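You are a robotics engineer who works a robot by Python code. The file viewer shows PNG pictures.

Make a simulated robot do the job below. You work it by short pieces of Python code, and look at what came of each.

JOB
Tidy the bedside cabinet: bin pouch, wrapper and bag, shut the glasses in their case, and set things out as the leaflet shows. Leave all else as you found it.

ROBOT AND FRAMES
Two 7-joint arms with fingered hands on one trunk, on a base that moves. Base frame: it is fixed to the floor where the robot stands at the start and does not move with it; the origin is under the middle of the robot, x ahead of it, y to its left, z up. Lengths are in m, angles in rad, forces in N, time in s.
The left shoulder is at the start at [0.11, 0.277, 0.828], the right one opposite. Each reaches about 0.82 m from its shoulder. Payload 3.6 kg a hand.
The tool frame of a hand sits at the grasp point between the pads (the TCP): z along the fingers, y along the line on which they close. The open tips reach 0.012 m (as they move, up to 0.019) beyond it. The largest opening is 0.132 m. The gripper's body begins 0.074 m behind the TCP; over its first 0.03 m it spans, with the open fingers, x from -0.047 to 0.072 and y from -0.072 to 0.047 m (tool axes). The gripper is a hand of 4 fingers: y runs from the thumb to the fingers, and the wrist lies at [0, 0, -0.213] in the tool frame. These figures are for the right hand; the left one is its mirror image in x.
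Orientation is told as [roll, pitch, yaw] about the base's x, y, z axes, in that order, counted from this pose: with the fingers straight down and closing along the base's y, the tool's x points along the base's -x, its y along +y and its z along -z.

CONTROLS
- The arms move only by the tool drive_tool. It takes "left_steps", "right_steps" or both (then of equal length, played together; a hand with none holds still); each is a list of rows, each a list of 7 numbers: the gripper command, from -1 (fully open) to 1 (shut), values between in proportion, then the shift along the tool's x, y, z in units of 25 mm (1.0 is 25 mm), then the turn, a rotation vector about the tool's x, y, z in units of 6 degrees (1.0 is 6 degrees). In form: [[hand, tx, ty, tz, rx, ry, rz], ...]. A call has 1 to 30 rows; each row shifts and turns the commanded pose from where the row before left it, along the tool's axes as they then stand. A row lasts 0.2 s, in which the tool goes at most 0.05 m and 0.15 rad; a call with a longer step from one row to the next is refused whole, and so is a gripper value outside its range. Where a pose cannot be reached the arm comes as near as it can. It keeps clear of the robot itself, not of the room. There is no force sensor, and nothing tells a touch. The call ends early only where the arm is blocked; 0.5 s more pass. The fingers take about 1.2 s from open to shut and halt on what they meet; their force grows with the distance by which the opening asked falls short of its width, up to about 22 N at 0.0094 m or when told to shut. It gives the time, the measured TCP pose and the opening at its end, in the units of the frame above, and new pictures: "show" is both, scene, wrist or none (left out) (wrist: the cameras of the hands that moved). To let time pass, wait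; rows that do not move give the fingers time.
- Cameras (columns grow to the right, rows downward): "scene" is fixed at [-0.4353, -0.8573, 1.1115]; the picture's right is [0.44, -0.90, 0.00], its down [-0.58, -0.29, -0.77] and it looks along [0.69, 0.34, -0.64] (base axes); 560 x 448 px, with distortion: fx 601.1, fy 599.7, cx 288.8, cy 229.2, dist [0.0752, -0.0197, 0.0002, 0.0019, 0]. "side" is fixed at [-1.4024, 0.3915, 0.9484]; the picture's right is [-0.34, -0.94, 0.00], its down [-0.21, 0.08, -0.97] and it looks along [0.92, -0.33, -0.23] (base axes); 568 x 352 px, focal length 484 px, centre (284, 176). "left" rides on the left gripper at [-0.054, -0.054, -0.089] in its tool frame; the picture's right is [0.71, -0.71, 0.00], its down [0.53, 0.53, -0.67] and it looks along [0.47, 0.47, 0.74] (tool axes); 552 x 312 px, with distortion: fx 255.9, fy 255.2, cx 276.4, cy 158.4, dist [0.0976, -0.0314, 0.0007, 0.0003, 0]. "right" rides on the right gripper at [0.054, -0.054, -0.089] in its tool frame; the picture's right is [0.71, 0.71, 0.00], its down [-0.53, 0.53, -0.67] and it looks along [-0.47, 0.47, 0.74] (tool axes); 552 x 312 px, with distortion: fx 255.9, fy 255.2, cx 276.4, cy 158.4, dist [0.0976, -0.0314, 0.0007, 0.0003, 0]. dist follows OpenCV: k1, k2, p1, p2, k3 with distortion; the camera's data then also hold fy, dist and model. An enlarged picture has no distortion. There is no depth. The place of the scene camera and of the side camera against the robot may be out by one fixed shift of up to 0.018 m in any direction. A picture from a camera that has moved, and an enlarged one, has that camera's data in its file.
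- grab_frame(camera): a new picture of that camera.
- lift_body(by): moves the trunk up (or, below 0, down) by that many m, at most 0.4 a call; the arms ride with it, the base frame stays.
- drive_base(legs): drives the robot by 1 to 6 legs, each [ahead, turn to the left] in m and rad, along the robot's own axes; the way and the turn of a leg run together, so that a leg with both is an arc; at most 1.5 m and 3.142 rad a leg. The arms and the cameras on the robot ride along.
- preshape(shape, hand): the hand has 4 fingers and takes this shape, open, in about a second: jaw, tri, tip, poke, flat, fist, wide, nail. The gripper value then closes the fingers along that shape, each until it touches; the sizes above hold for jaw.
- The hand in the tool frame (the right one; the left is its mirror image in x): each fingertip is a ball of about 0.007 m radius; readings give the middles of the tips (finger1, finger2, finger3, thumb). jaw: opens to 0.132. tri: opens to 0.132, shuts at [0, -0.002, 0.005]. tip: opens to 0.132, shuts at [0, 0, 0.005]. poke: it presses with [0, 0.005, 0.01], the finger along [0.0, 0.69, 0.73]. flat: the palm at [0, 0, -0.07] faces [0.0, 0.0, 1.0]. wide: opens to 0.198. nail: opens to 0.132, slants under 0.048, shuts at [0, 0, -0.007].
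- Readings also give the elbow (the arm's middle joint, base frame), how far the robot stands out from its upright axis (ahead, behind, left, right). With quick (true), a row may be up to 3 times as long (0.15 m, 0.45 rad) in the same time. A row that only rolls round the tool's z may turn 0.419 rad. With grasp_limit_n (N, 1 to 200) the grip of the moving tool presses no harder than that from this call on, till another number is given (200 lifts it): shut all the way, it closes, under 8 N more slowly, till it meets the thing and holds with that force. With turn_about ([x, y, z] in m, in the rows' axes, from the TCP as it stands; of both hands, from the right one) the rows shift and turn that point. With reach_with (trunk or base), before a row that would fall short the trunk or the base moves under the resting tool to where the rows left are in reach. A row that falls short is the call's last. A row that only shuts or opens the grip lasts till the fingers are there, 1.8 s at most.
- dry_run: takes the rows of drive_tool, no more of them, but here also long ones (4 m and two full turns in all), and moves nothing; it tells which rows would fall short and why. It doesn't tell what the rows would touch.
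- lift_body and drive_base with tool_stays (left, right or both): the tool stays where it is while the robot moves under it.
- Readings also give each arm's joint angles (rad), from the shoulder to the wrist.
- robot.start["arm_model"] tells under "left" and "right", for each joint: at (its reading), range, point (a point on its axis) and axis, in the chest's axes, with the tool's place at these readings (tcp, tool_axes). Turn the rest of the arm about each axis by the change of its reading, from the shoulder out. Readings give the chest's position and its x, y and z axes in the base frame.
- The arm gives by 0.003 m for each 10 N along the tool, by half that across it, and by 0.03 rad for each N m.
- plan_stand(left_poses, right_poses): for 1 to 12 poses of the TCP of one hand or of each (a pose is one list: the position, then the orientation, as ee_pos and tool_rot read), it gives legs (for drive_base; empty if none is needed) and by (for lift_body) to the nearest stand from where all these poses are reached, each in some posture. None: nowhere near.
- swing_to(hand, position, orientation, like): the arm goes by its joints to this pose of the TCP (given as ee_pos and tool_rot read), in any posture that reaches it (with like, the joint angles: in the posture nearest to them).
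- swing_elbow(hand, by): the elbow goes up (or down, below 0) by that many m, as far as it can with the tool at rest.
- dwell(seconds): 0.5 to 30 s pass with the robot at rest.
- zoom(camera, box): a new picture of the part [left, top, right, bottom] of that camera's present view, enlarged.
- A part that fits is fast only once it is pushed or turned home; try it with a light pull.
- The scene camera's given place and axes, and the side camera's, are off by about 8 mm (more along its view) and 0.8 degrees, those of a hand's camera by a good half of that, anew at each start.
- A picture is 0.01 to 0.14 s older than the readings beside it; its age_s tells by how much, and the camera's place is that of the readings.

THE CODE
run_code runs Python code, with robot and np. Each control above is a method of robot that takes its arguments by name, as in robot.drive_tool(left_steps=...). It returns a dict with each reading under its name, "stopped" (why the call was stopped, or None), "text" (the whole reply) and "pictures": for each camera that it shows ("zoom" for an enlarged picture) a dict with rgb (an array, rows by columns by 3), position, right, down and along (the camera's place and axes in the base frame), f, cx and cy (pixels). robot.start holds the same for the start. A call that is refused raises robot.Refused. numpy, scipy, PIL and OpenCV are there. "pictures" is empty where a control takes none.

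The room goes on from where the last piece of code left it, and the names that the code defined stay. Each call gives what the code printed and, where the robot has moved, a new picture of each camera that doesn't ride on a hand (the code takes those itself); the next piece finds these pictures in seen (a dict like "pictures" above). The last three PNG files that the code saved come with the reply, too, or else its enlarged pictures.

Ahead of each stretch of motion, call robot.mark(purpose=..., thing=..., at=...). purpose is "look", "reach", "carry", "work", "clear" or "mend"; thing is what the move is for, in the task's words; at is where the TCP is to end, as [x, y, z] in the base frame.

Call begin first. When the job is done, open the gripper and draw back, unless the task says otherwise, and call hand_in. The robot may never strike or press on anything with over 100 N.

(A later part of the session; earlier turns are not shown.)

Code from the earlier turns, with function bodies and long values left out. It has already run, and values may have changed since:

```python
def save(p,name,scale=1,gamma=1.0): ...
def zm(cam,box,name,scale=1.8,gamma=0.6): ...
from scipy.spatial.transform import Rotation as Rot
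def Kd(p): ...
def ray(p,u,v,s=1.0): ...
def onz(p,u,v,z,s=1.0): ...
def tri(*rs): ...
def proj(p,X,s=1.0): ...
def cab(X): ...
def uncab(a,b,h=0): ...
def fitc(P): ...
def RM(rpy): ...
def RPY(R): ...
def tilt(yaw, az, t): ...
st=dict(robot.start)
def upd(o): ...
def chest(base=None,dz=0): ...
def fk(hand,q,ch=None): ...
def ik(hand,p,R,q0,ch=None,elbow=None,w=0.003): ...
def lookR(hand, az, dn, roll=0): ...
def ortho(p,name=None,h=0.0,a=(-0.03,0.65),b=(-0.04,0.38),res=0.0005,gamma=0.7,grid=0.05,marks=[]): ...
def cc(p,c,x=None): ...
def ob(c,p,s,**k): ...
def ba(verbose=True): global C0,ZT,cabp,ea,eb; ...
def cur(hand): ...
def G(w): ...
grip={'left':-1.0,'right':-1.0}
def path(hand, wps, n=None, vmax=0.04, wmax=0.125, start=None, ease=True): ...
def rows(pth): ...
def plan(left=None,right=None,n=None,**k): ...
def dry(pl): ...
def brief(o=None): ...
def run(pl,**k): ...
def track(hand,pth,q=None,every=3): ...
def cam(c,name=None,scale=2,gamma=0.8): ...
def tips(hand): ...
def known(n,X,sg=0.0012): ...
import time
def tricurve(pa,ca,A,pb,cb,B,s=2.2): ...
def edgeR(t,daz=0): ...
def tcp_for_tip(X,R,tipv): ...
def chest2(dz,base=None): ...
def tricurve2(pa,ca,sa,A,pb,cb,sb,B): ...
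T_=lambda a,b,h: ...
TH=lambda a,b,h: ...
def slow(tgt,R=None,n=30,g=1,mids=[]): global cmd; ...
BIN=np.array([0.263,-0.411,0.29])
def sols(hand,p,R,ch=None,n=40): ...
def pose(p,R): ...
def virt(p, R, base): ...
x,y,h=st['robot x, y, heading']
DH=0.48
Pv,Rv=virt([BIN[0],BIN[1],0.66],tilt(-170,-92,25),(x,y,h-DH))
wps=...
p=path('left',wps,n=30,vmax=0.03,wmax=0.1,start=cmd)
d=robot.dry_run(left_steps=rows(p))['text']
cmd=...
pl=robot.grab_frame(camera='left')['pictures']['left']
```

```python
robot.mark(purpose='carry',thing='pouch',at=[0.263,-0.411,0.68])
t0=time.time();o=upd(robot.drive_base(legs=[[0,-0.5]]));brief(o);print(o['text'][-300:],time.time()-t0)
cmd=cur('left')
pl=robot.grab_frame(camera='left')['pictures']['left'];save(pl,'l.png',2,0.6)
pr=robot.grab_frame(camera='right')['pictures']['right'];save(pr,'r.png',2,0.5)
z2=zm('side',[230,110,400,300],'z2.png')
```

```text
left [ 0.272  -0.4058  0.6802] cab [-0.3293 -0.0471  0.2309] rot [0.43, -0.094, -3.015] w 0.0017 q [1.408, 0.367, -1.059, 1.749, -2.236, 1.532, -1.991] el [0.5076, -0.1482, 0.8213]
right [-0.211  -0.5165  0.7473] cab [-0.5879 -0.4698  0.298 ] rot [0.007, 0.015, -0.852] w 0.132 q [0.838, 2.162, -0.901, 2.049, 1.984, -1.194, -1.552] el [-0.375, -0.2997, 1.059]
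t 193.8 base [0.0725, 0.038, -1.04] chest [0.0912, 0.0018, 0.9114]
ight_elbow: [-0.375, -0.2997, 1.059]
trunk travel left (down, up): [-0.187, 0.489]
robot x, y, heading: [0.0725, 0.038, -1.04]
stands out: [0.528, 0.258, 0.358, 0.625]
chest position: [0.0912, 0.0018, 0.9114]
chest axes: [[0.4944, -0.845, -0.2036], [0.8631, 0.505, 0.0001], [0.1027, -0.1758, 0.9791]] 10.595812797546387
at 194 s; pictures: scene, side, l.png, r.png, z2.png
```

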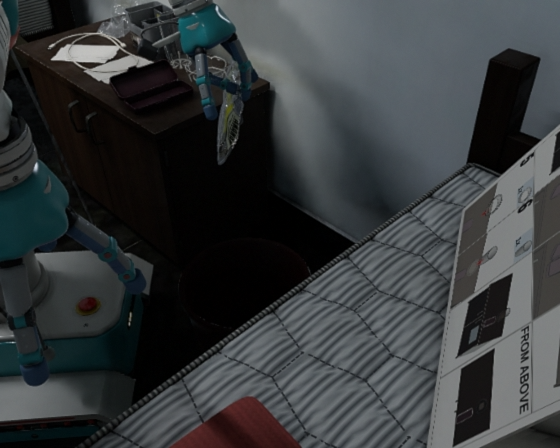

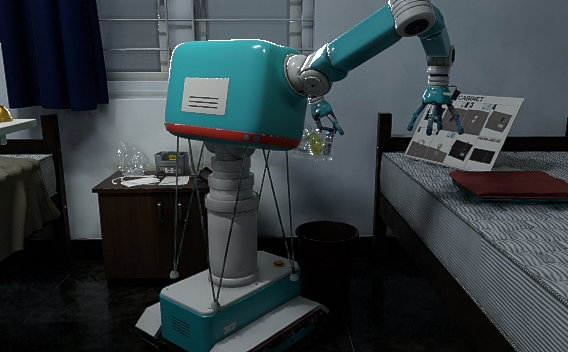

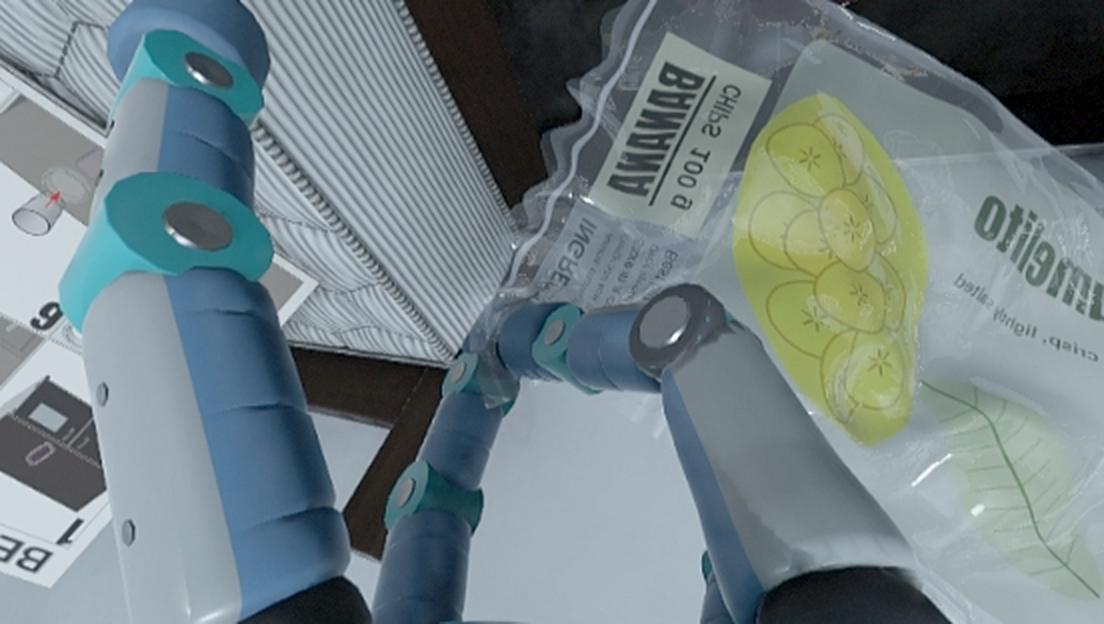

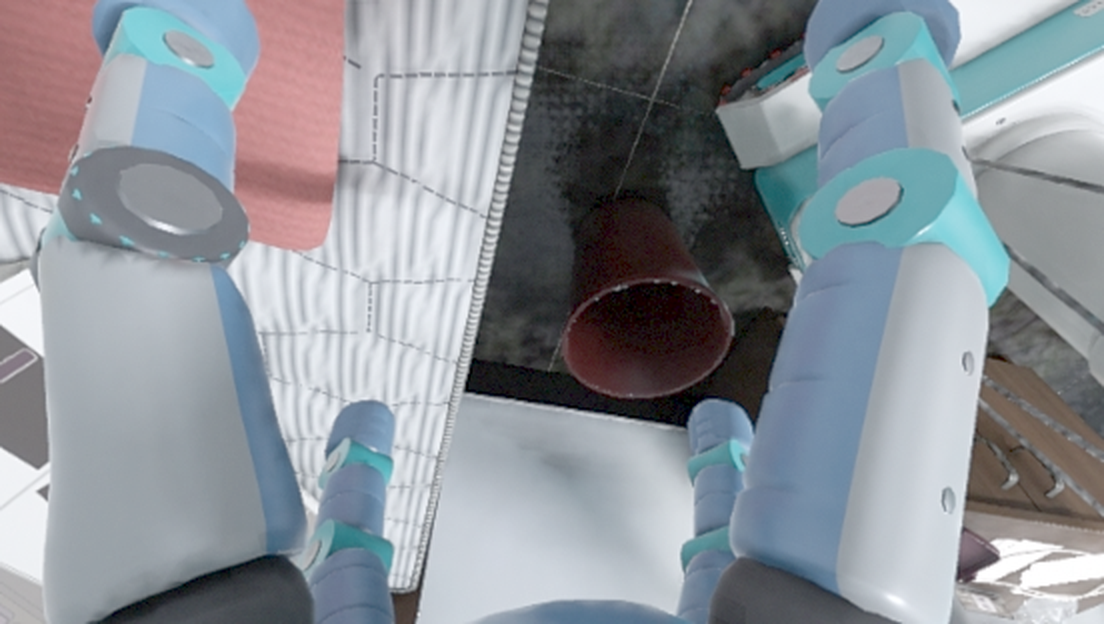

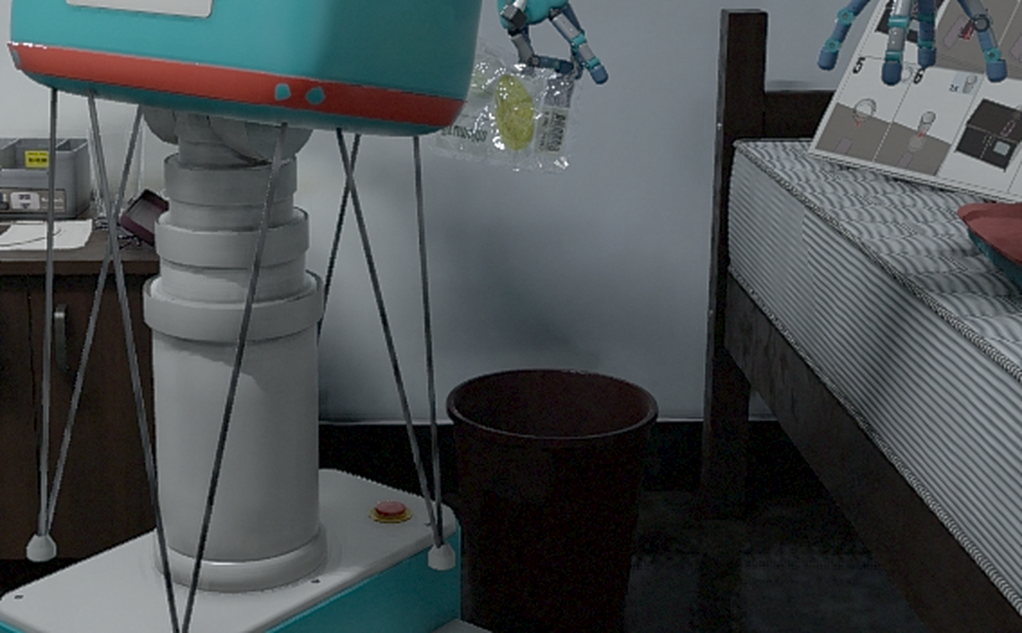

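```python
z1=zm('scene',[150,10,310,180],'z1.png')
z2=zm('side',[280,100,360,180],'z2.png')
pl=robot.grab_frame(camera='left')['pictures']['left'];save(pl,'l.png',2,0.6)
```

```text
at 194 s; pictures: z1.png, z2.png, l.png
```

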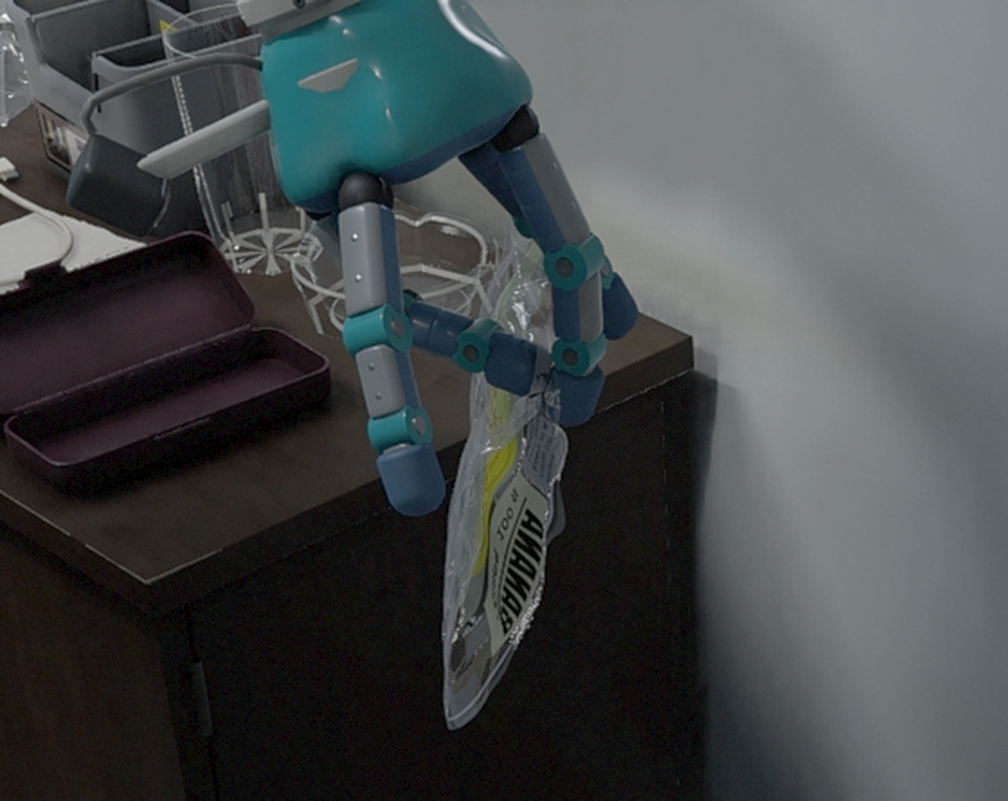

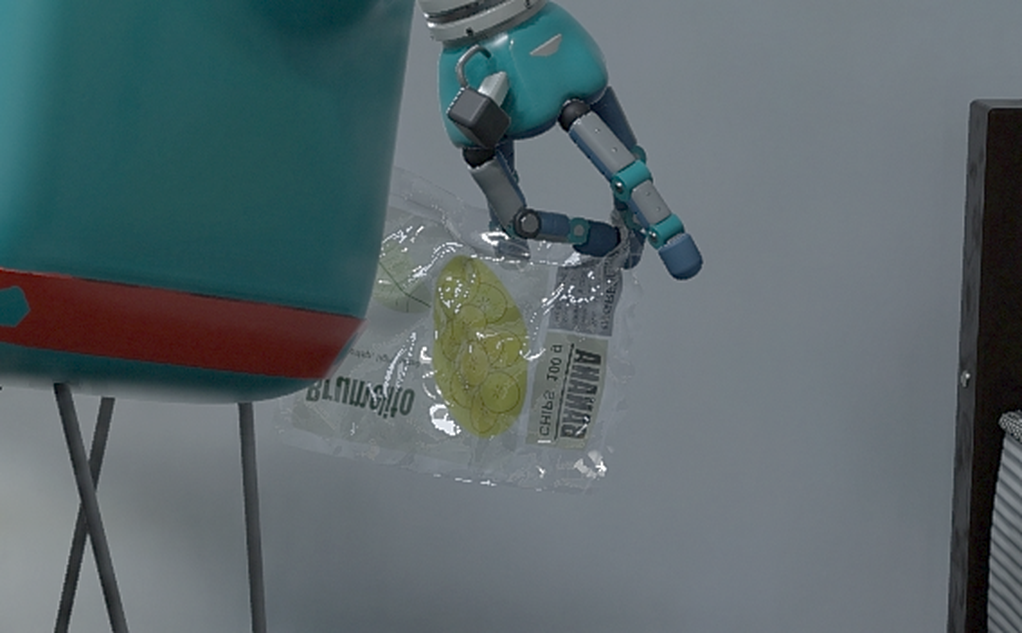

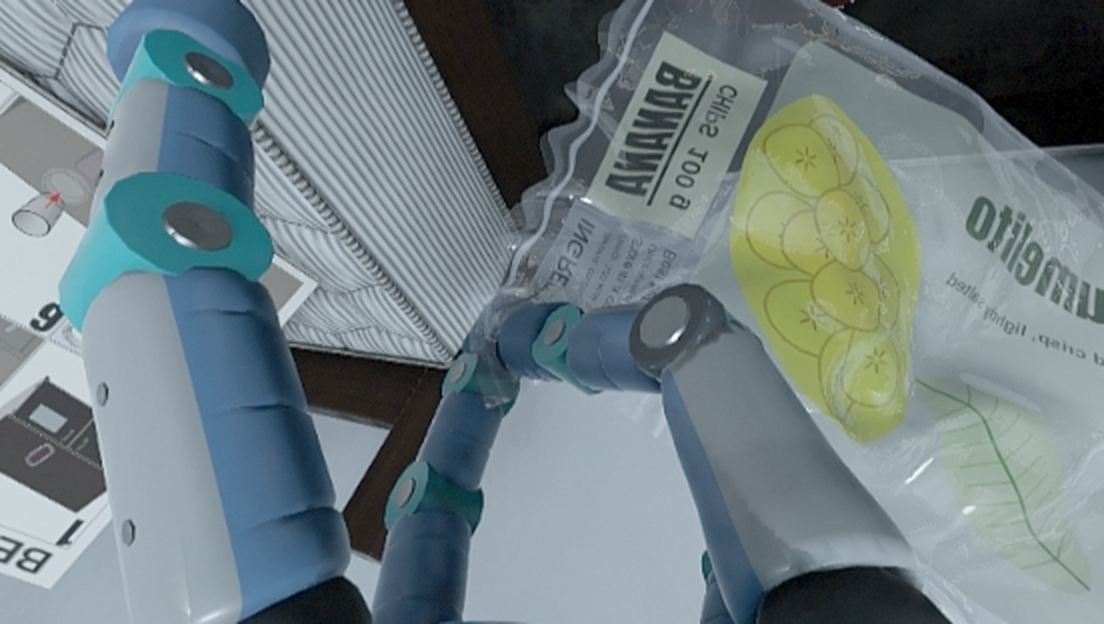

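```python
s1=cc(z1,'scene');s2=cc(z2,'side');sl=cc(pl,'left');P,R=cur('left')
for n_,rs in [('low',[ray(s1,452,728,1.8),ray(s2,600,492,1.8)]),('farlow',[ray(s1,472,410,1.8),ray(s2,275,443,1.8)]),('banana c',[ray(sl,815,260,2),ray(s2,480,345,1.8)]),('BANANA B',[ray(sl,668,35,2),ray(s2,600,450,1.8)]),('leaf tip',[ray(sl,915,380,2),ray(s2,430,308,1.8)]),('o',[ray(sl,975,215,2),ray(s2,406,402,1.8)])]:
    X,e=tri(*rs);print(n_,X,X-P,R.T@(X-P),np.round(e,3))
prc=cc(pr,'right')
for z in (0.27,0.29,0.31):
    Pp=[onz(prc,u,v,z,2) for u,v in [(564,345),(580,305),(615,286),(660,280),(705,288),(734,325),(715,368),(680,390),(635,397),(590,385)]]
    print(z,fitc(Pp))
```

```text
low [ 0.2323 -0.3926  0.5713] [-0.0397  0.0132 -0.1089] [-0.0273 -0.0632  0.0942] [0.001 0.001]
farlow [ 0.4146 -0.2913  0.5737] [ 0.1426  0.1145 -0.1065] [ 0.1652 -0.125   0.0432] [0.005 0.005]
banana c [ 0.3174 -0.3657  0.6315] [ 0.0454  0.0401 -0.0487] [ 0.0544 -0.0492  0.0256] [0. 0.]
BANANA B [ 0.2577 -0.3983  0.5858] [-0.0143  0.0075 -0.0944] [-0.0043 -0.0481  0.0827] [0.005 0.005]
leaf tip [ 0.3542 -0.3527  0.6458] [ 0.0822  0.0531 -0.0344] [ 0.0911 -0.0492  0.006 ] [0.001 0.001]
o [ 0.3404 -0.3356  0.6009] [ 0.0684  0.0702 -0.0793] [ 0.0839 -0.0854  0.0398] [0. 0.]
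0.27 (array([ 0.2798, -0.3926]), np.float64(0.12908400193962133), np.float64(0.0021510209640312173))
0.29 (array([ 0.2597, -0.3967]), np.float64(0.12453704195717671), np.float64(0.002075251650267432))
0.31 (array([ 0.2396, -0.4008]), np.float64(0.11999008197473078), np.float64(0.0019994823365036235))
at 194 s; pictures: none, as the robot has not moved
```

```python
for uv in [(330,245),(345,10),(240,240)]:
    for z in(0.58,0.64): print(uv,z,cab(onz(prc,*uv,z,2)))
print([cab(t) for t in tips('right')])
BIN=np.array([0.261,-0.403,0.29])
ax=np.array([-np.sin(np.radians(35)),np.cos(np.radians(35)),0])
Rb=Rot.from_rotvec(ax*np.radians(35)).as_matrix()@cmd[1];print(Rb[:,2],np.degrees(np.arccos(-Rb[2,2])))
tg=np.array([0.228,-0.425,0.53])
p=path('left',[(tg,Rb,1)],n=16,start=cmd,ease=False)
d=robot.dry_run(left_steps=rows(p))['text'];print(d)
if 'fall short' not in d:
    robot.mark(purpose='carry',thing='pouch',at=[0.228,-0.425,0.40])
    o=slow(tg,Rb,n=16)
    z1=zm('scene',[150,100,340,330],'z1.png',gamma=0.45)
    z2=zm('side',[270,130,390,270],'z2.png')
    pl=robot.grab_frame(camera='left')['pictures']['left'];save(pl,'l.png',2,0.6)
```

```text
(330, 245) 0.58 [-0.6849 -0.35    0.1307]
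(330, 245) 0.64 [-0.6665 -0.3958  0.1907]
(345, 10) 0.58 [-0.6746 -0.4749  0.1307]
(345, 10) 0.64 [-0.6586 -0.4916  0.1907]
(240, 240) 0.58 [-0.7327 -0.3408  0.1307]
(240, 240) 0.64 [-0.7032 -0.3887  0.1907]
[array([-0.551 , -0.5334,  0.2935]), array([-0.5244, -0.4335,  0.2935]), array([-0.6237, -0.4068,  0.292 ]), array([-0.6507, -0.5073,  0.2925])]
[-0.4173 -0.6941 -0.5867] 54.07928216022976
every row is in reach
left fingertips at the last pose, as now bent (base frame): [[0.165, -0.428, 0.571], [0.23, -0.439, 0.533], [0.287, -0.427, 0.484], [0.234, -0.428, 0.538]]
None cab [-0.3612 -0.0829  0.0813] lag mm [ 0.1 -0.4 -0.6] deg 0.4 v mm/s 37.4 w 0.0016 [-0.0002, 0.0129, 0.0073] [-0.0004, 0.0087, -0.0059] wall 18 t 198.0
at 199 s; pictures: scene, side, z1.png, z2.png, l.png
```

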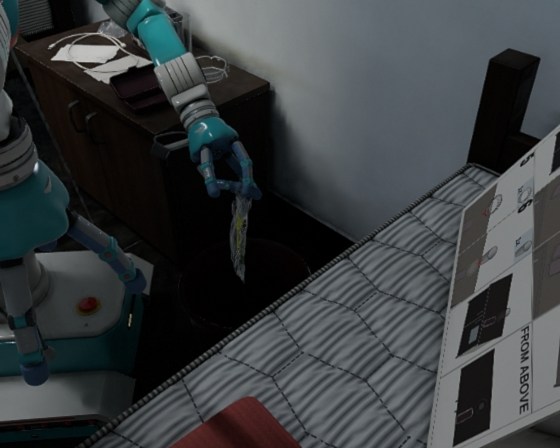

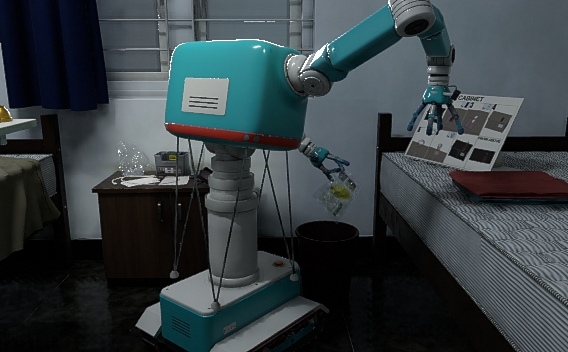

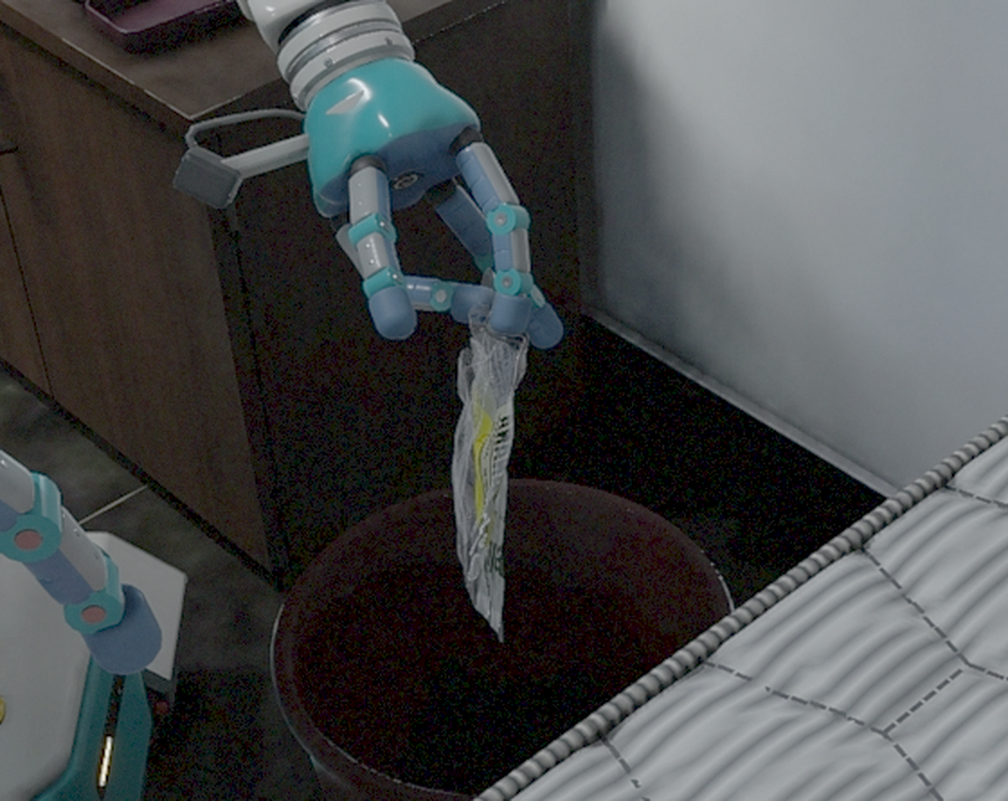

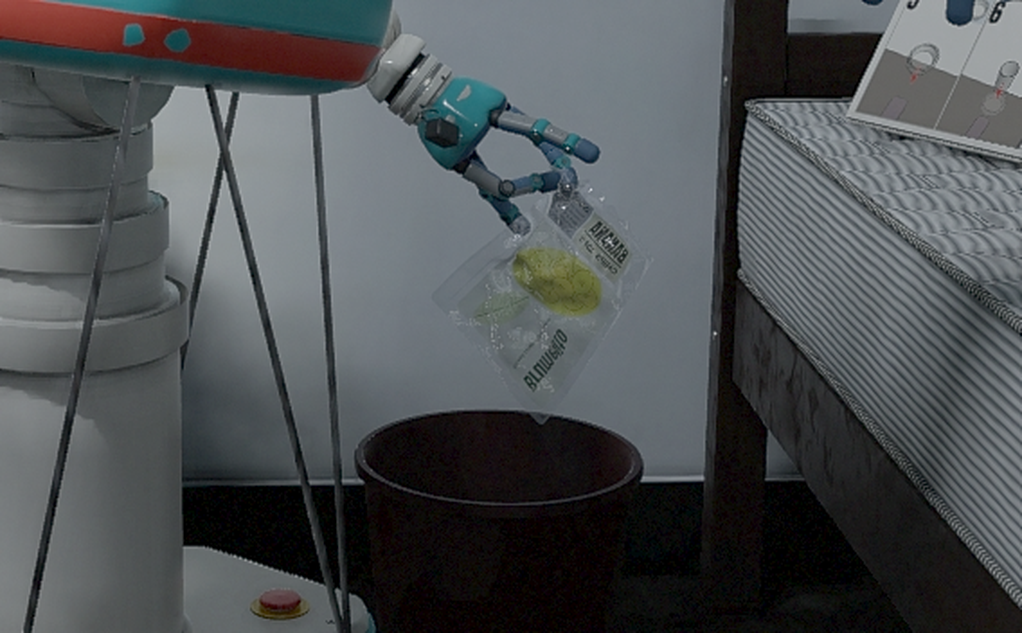

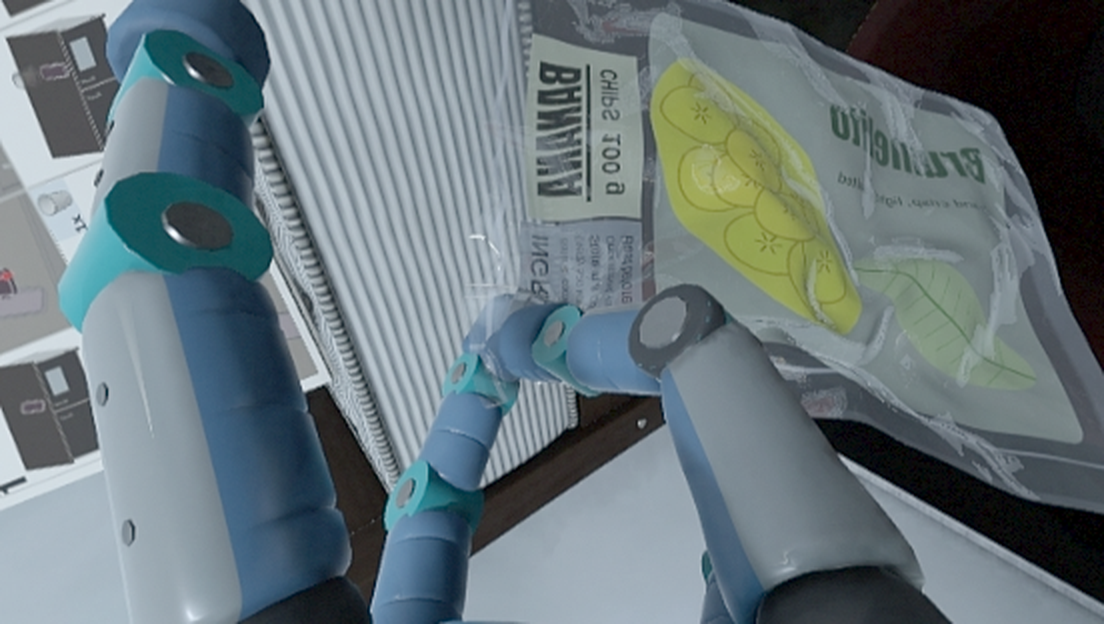

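```python
s1=cc(z1,'scene');s2=cc(z2,'side');sl=cc(pl,'left');P,R=cur('left')
for n_,rs in [('low',[ray(s1,502,642,1.8),ray(s2,542,425,1.8)]),('right',[ray(s1,470,545,1.8),ray(s2,653,260,1.8)]),('left',[ray(s1,465,352,1.8),ray(s2,432,295,1.8)]),('banana c',[ray(sl,755,195,2),ray(s2,557,280,1.8)])]:
    X,e=tri(*rs);print(n_,X,X-P,np.round(e,3))
for z in (0.28,0.29,0.30):
    print(z,fitc([onz(s1,u,v,z,1.8) for u,v in [(272,660),(290,592),(350,530),(450,488),(540,481),(640,507),(705,560),(732,608),(290,735),(350,790)]]),fitc([onz(s2,u,v,z,1.8) for u,v in [(355,460),(400,422),(490,409),(600,425),(644,465),(600,503),(500,516),(400,500)]]))
print(P)
```

```text
low [ 0.2302 -0.4234  0.3187] [ 0.0023  0.0012 -0.2119] [0.003 0.003]
right [ 0.1346 -0.4729  0.4873] [-0.0933 -0.0483 -0.0433] [0.002 0.002]
left [ 0.3228 -0.355   0.4215] [ 0.0949  0.0696 -0.1091] [0.001 0.001]
banana c [ 0.2214 -0.4267  0.4533] [-0.0065 -0.0021 -0.0773] [0.001 0.001]
0.28 (array([ 0.2636, -0.4034]), np.float64(0.13040301678422636), np.float64(0.001564679346746894)) (array([ 0.268 , -0.3986]), np.float64(0.13379277522713143), np.float64(0.004239203843413203))
0.29 (array([ 0.2552, -0.4088]), np.float64(0.1288351064401137), np.float64(0.0015458663085712338)) (array([ 0.2429, -0.3867]), np.float64(0.13178620358780851), np.float64(0.004175625924567588))
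0.3 (array([ 0.2469, -0.4142]), np.float64(0.12726719609600032), np.float64(0.001527053270395554)) (array([ 0.2178, -0.3749]), np.float64(0.12977963194848585), np.float64(0.004112048005722238))
[ 0.2279 -0.4246  0.5306]
at 199 s; pictures: none, as the robot has not moved
```

```python
BIN=np.array([0.262,-0.403,0.28])
tg=np.array([0.261,-0.402,0.465])
p=path('left',[(tg,cmd[1],1)],n=8,start=cmd,ease=False)
d=robot.dry_run(left_steps=rows(p))['text'];print(d)
if 'fall short' not in d:
    robot.mark(purpose='carry',thing='pouch',at=[0.261,-0.402,0.365])
    o=slow(tg,n=8,mids=[(np.array([0.252,-0.408,0.51]),cmd[1],1)])
    o=upd(robot.lift_body(by=-0.1));brief(o);cmd=cur('left')
    z1=zm('scene',[150,100,340,330],'z1.png',gamma=0.45)
    z2=zm('side',[270,130,390,270],'z2.png')
    pl=robot.grab_frame(camera='left')['pictures']['left'];save(pl,'l.png',2,0.6)
```

```text
every row is in reach
left fingertips at the last pose, as now bent (base frame): [[0.198, -0.405, 0.506], [0.263, -0.416, 0.468], [0.32, -0.404, 0.419], [0.267, -0.404, 0.473]]
None cab [-0.3303 -0.0608  0.0173] lag mm [ 2.3  0.4 -1.6] deg 0.4 v mm/s 21.3 w 0.0016 [-0.0002, 0.0129, 0.0073] [-0.0004, 0.0087, -0.0059] wall 5 t 201.5
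left [ 0.2613 -0.4015  0.3661] cab [-0.3287 -0.0586 -0.0832] rot [0.764, -0.627, -3.134] w 0.0016 q [0.887, 0.44, -1.134, 1.574, -2.745, 0.499, -2.011] el [0.5178, -0.0277, 0.5568]
right [-0.2105 -0.5163  0.646 ] cab [-0.5876 -0.4694  0.1967] rot [0.005, 0.014, -0.852] w 0.132 q [0.939, 2.339, -0.977, 2.133, 2.07, -1.073, -1.634] el [-0.3474, -0.2996, 0.9944]
t 203.3 base [0.0725, 0.038, -1.04] chest [0.1063, -0.0222, 0.8105]
at 204 s; pictures: scene, side, z1.png, z2.png, l.png
```

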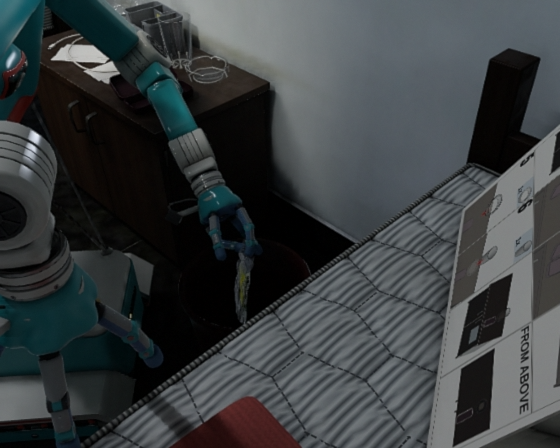

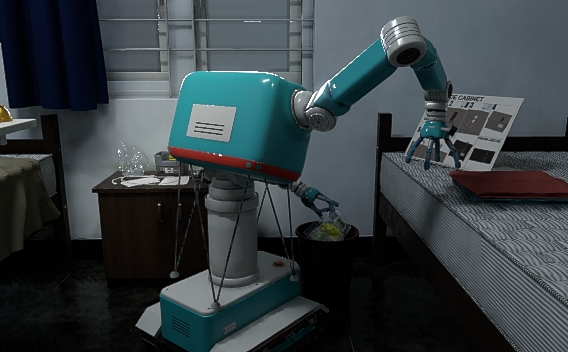

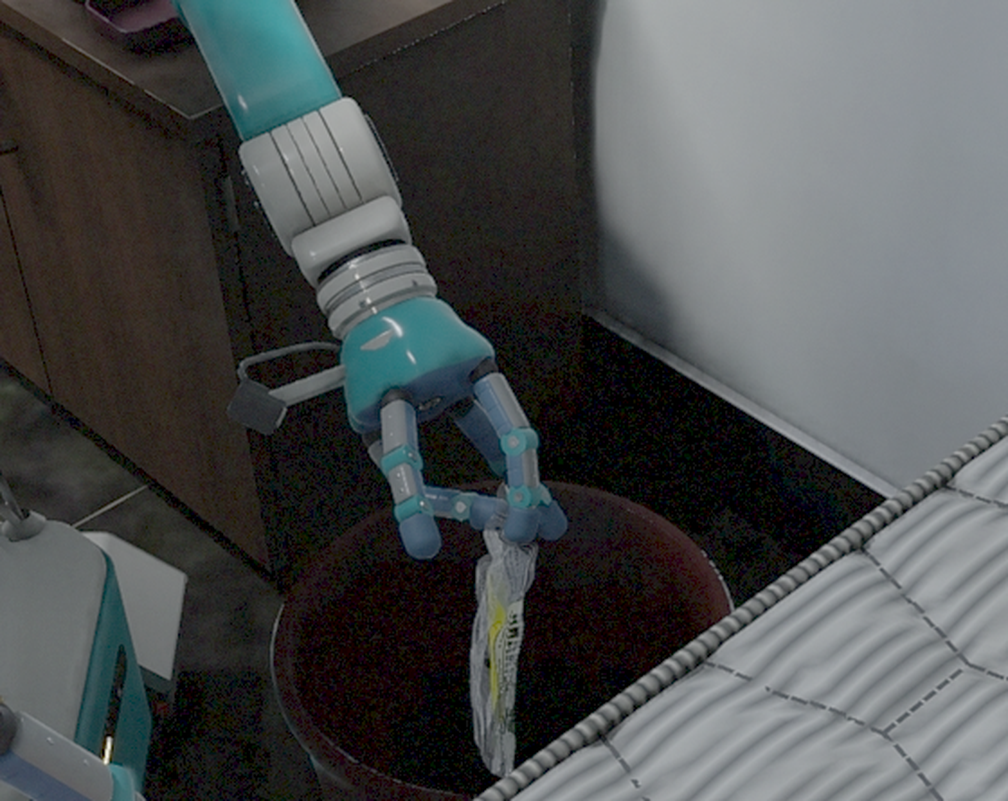

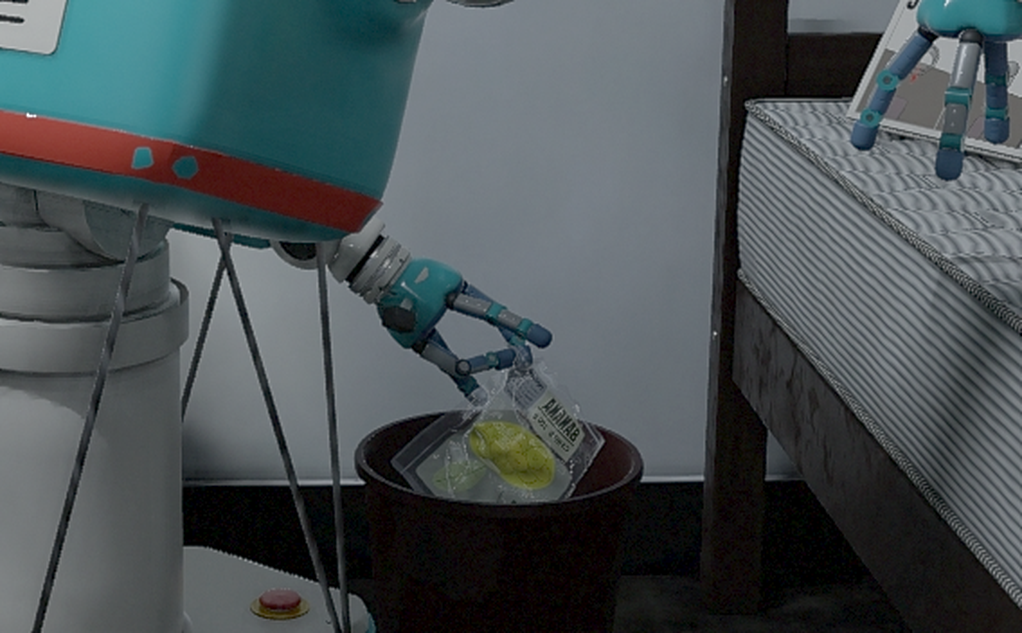

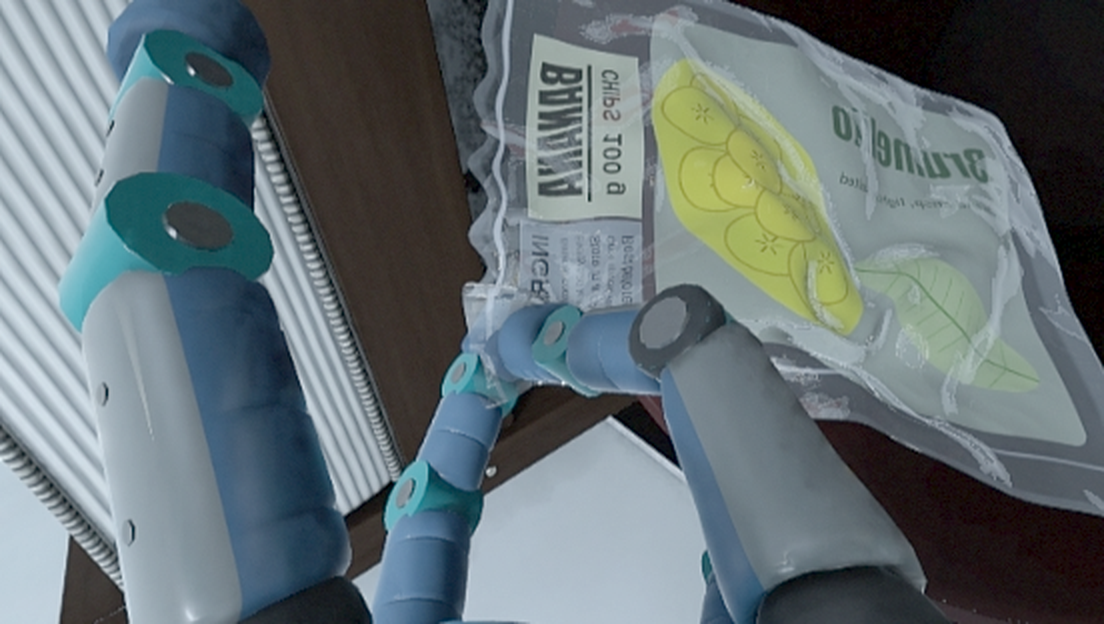

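```python
robot.mark(purpose='clear',thing='pouch',at=[0.261,-0.402,0.366])
o=upd(robot.drive_tool(left_steps=[[-1,0,0,0,0,0,0]]));grip['left']=-1;brief(o);print(st['left_fingertips'])
z1=zm('scene',[150,100,340,330],'z1.png',gamma=0.45)
z2=zm('scene',[45,15,240,125],'z2.png')
pl=robot.grab_frame(camera='left')['pictures']['left'];save(pl,'l.png',2,0.6)
```

```text
left [ 0.2612 -0.4006  0.3663] cab [-0.3278 -0.059  -0.083 ] rot [0.761, -0.628, -3.133] w 0.1319 q [0.885, 0.44, -1.134, 1.574, -2.747, 0.499, -2.011] el [0.5177, -0.0283, 0.5579]
right [-0.2115 -0.5158  0.6475] cab [-0.5874 -0.4705  0.1982] rot [0.007, 0.016, -0.853] w 0.132 q [0.937, 2.337, -0.977, 2.131, 2.07, -1.073, -1.632] el [-0.3468, -0.2989, 0.9898]
t 205.3 base [0.0725, 0.038, -1.04] chest [0.1063, -0.0222, 0.8104]
[[-0.0965, 0.0005, -0.0093], [-0.0004, 0.0734, 0.0068], [0.0941, 0.0001, -0.0096], [-0.0003, -0.0729, 0.0049]]
at 206 s; pictures: scene, side, z1.png, z2.png, l.png
```

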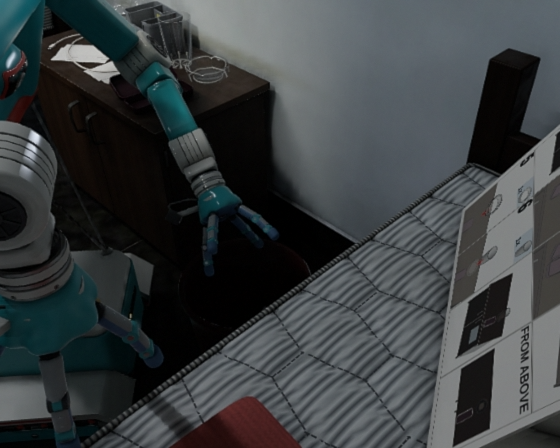

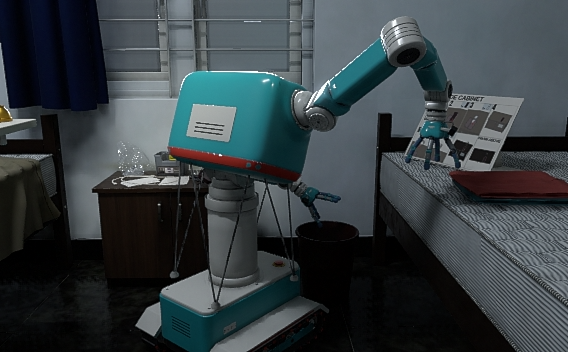

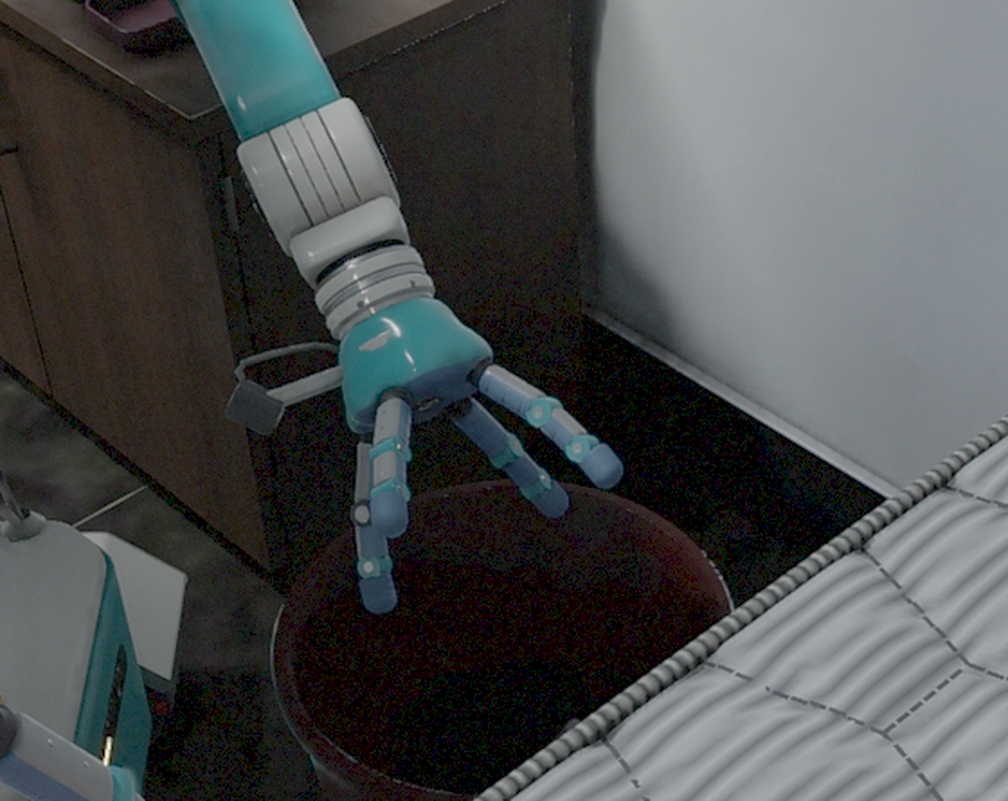

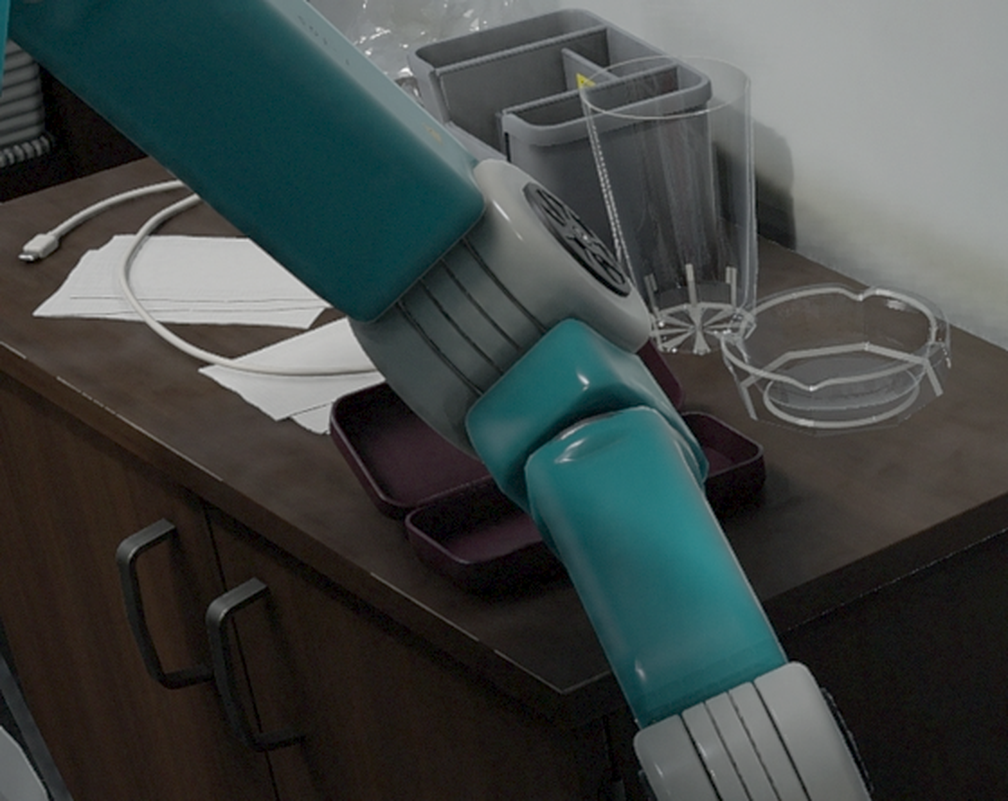

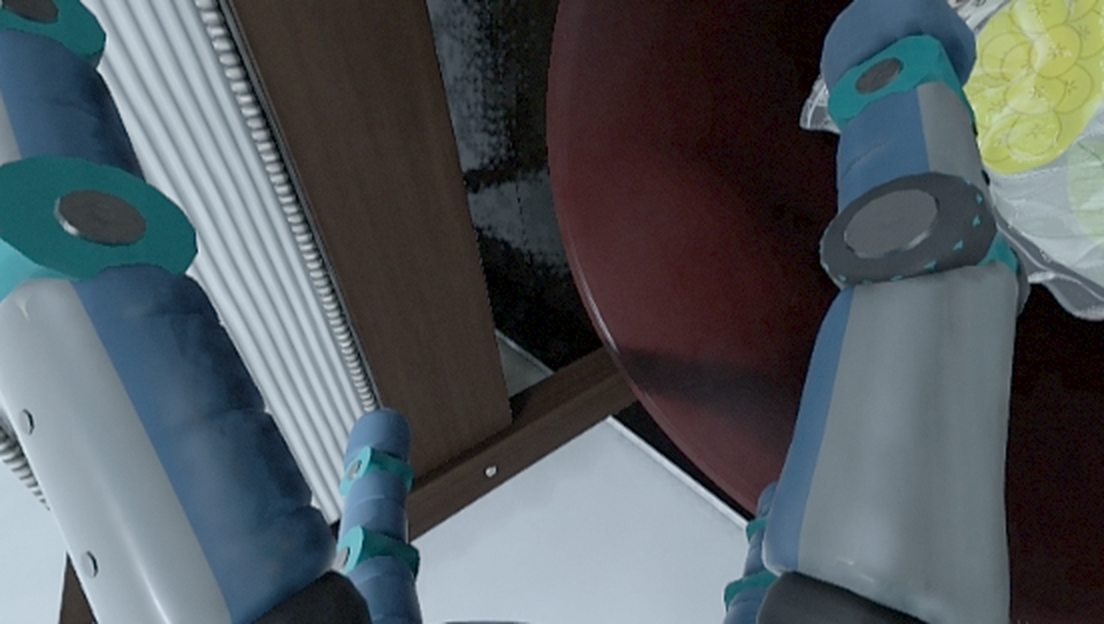

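```python
wps=[([0.27,-0.40,0.50],tilt(-178,-110,32),-1),([0.33,-0.35,0.63],tilt(-180,-100,15),-1),([0.42,-0.26,0.68],tilt(-182,-60,8),-1)]
p=path('left',wps,vmax=0.04,wmax=0.125);track('left',p,every=2)
d=robot.dry_run(left_steps=rows(p))['text'];print(d)
if 'fall short' not in d:
    robot.mark(purpose='clear',thing='pouch',at=[0.42,-0.26,0.68])
    t0=time.time();run({'left':p});print(time.time()-t0)
```

```text
0 [ 0.2612 -0.4006  0.3663] [ 0.88  0.44 -1.13  1.57 -2.75  0.49 -2.01] 0.000 0.000 [ 0.5171 -0.0258  0.5575]
2 [ 0.2625 -0.4005  0.4138] [ 1.02  0.48 -1.15  1.74 -2.68  0.81 -2.01] 0.000 0.000 [ 0.5347 -0.0569  0.5864]
4 [ 0.2675 -0.4002  0.4775] [ 1.23  0.48 -1.15  1.85 -2.51  1.16 -2.03] 0.000 0.000 [ 0.5432 -0.1074  0.6362]
6 [ 0.2819 -0.3921  0.5464] [ 1.42  0.49 -1.08  1.91 -2.26  1.43 -2.06] 0.000 0.000 [ 0.548  -0.1422  0.6899]
8 [ 0.3133 -0.3649  0.6088] [ 1.54  0.57 -0.99  1.97 -2.01  1.64 -2.07] 0.000 0.000 [ 0.5653 -0.1485  0.7356]
10 [ 0.3573 -0.3241  0.6533] [ 1.6   0.69 -0.9   2.05 -1.8   1.8  -2.09] 0.000 0.000 [ 0.591 -0.134  0.77 ]
12 [ 0.4071 -0.2734  0.6771] [ 1.59  0.86 -0.82  2.17 -1.64  1.89 -2.12] 0.000 0.000 [ 0.6243 -0.0967  0.7896]
13 [ 0.42 -0.26  0.68] [ 1.58  0.91 -0.81  2.2  -1.61  1.91 -2.13] 0.000 0.000 [ 0.6326 -0.0844  0.7929]
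every row is in reach
left fingertips at the last pose, as now bent (base frame): [[0.322, -0.257, 0.681], [0.416, -0.334, 0.682], [0.514, -0.263, 0.696], [0.422, -0.189, 0.665]]
left err mm [-0.4 -1.6 -1.2] deg 0.36
left [ 0.4196 -0.2616  0.6788] cab [-0.1457  0.047   0.2295] rot [0.122, 0.079, 3.11] w 0.1319 q [1.723, 0.995, -0.984, 2.203, -1.55, 1.752, -2.129] el [0.6388, -0.0738, 0.8376]
right [-0.2115 -0.516   0.6473] cab [-0.5876 -0.4704  0.198 ] rot [0.007, 0.016, -0.853] w 0.132 q [0.934, 2.334, -0.977, 2.131, 2.066, -1.072, -1.63] el [-0.35, -0.2972, 0.991]
t 208.9 base [0.0725, 0.038, -1.04] chest [0.1071, -0.0229, 0.8105]
3.643047332763672
at 209 s; pictures: scene, side
```

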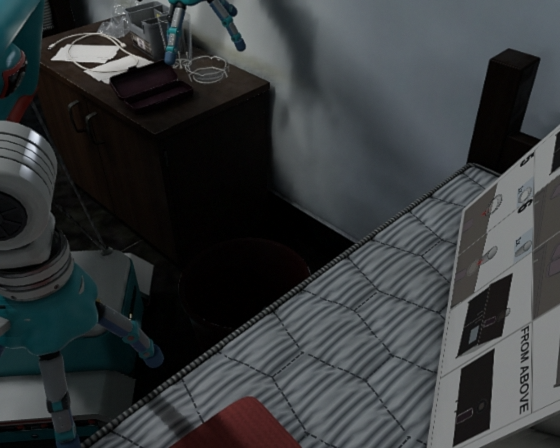

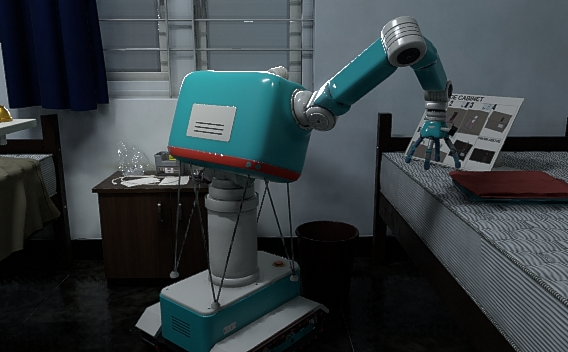

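```python
sc=cc(seen['scene'],'scene');sd=cc(seen['side'],'side')
X,e=tri(ray(prc,325,245,2),ray(sc,250,397));print(X,cab(X),e)
X,e=tri(ray(sd,451,173),ray(sc,250,397));print(X,cab(X),e)
print([t for t in tips('right')])
```

```text
[-0.1266 -0.6514  0.5763] [-0.6889 -0.3469  0.1269] [0.00039529011224767905, 0.00039529011224765536]
[-0.1324 -0.6549  0.5867] [-0.6941 -0.3513  0.1373] [0.0006121459850327227, 0.0006121459850327728]
[array([-0.26  , -0.4607,  0.6429]), array([-0.1569, -0.4674,  0.6428]), array([-0.1632, -0.5701,  0.6412]), array([-0.2671, -0.5636,  0.6418])]
at 209 s; pictures: none, as the robot has not moved
```

```python
robot.mark(purpose='reach',thing='wrapper',at=[float(v) for v in uncab(0.52,0.235,0.025)])
o=upd(robot.drive_base(legs=[[0,0.53]]));brief(o)
o=upd(robot.preshape(shape='jaw',hand='left'))
Rw=tilt(-153.5,5,12)
wps=[(uncab(0.28,0.08,0.235),tilt(-152,0,8),-1),(uncab(0.50,0.16,0.17),Rw,-1)]
p=path('left',wps,vmax=0.04,wmax=0.125);q=track('left',p,every=2)
d=robot.dry_run(left_steps=rows(p))['text'];print(d)
print(ik('left',uncab(0.52,0.235,0.02),Rw,q))
```

```text
left [ 0.5164 -0.0688  0.6795] cab [0.0679 0.0774 0.2302] rot [0.121, 0.079, -2.64] w 0.1319 q [1.723, 0.997, -0.983, 2.201, -1.55, 1.754, -2.131] el [0.6083, 0.2043, 0.8348]
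right [ 0.1008 -0.6071  0.6473] cab [-0.5746 -0.1454  0.198 ] rot [0.007, 0.017, -0.322] w 0.132 q [0.935, 2.334, -0.976, 2.133, 2.066, -1.073, -1.627] el [-0.1285, -0.4922, 0.9933]
t 211.3 base [0.0601, 0.0142, -0.51] chest [0.1232, -0.022, 0.8102]
0 [ 0.517  -0.0687  0.6798] [ 1.72  1.   -0.98  2.2  -1.55  1.75 -2.14] 0.000 0.000 [0.6087 0.2039 0.835 ]
2 [ 0.5302 -0.013   0.6825] [ 1.65  1.19 -0.92  2.31 -1.49  1.74 -2.22] 0.000 0.000 [0.6008 0.2652 0.8425]
4 [0.5543 0.0595 0.6841] [ 1.54  1.49 -0.85  2.38 -1.43  1.66 -2.42] 0.000 0.000 [0.5662 0.3497 0.8618]
6 [0.5852 0.1293 0.6843] [ 1.43  1.79 -0.85  2.37 -1.39  1.53 -2.72] 0.000 0.000 [0.5078 0.415  0.8953]
8 [0.6238 0.1945 0.6759] [ 1.89  1.99 -1.48  2.31 -1.47  1.4  -2.97] 0.005 0.019 [0.4606 0.447  0.9128]
10 [0.6691 0.2522 0.6546] [ 1.44  2.03 -1.2   2.26 -1.6   1.26 -2.97] 0.030 0.122 [0.4509 0.4497 0.9211]
12 [0.719  0.3029 0.6268] [ 0.1   2.44 -0.46  2.12 -1.58  0.47 -2.97] 0.038 0.192 [0.4566 0.357  1.0196]
13 [0.7321 0.3146 0.6193] [-0.02  2.5  -0.47  2.07 -1.58  0.32 -2.97] 0.039 0.202 [0.4672 0.3342 1.0239]
left hand would fall short: row 9, 10, 11, 12, 13 (row 9: joint 7 at its end (1 is at the shoulder); short by 0.037 m and 0.017 rad; another posture of the arm reaches the last pose; with reach_with the robot looks for a place from which the rows are in reach)
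left fingertips at the last pose, as now bent (base frame): [[0.672, 0.285, 0.597], [0.764, 0.25, 0.618], [0.796, 0.347, 0.628], [0.7, 0.38, 0.607]]
(array([-0.9688,  2.4815,  0.2013,  1.5557, -1.5671,  0.186 , -2.972 ]), np.float64(0.03349520737005327), np.float64(0.1828777950496459), array([0.5519, 0.3079, 0.9056]))
at 212 s; pictures: scene, side
```

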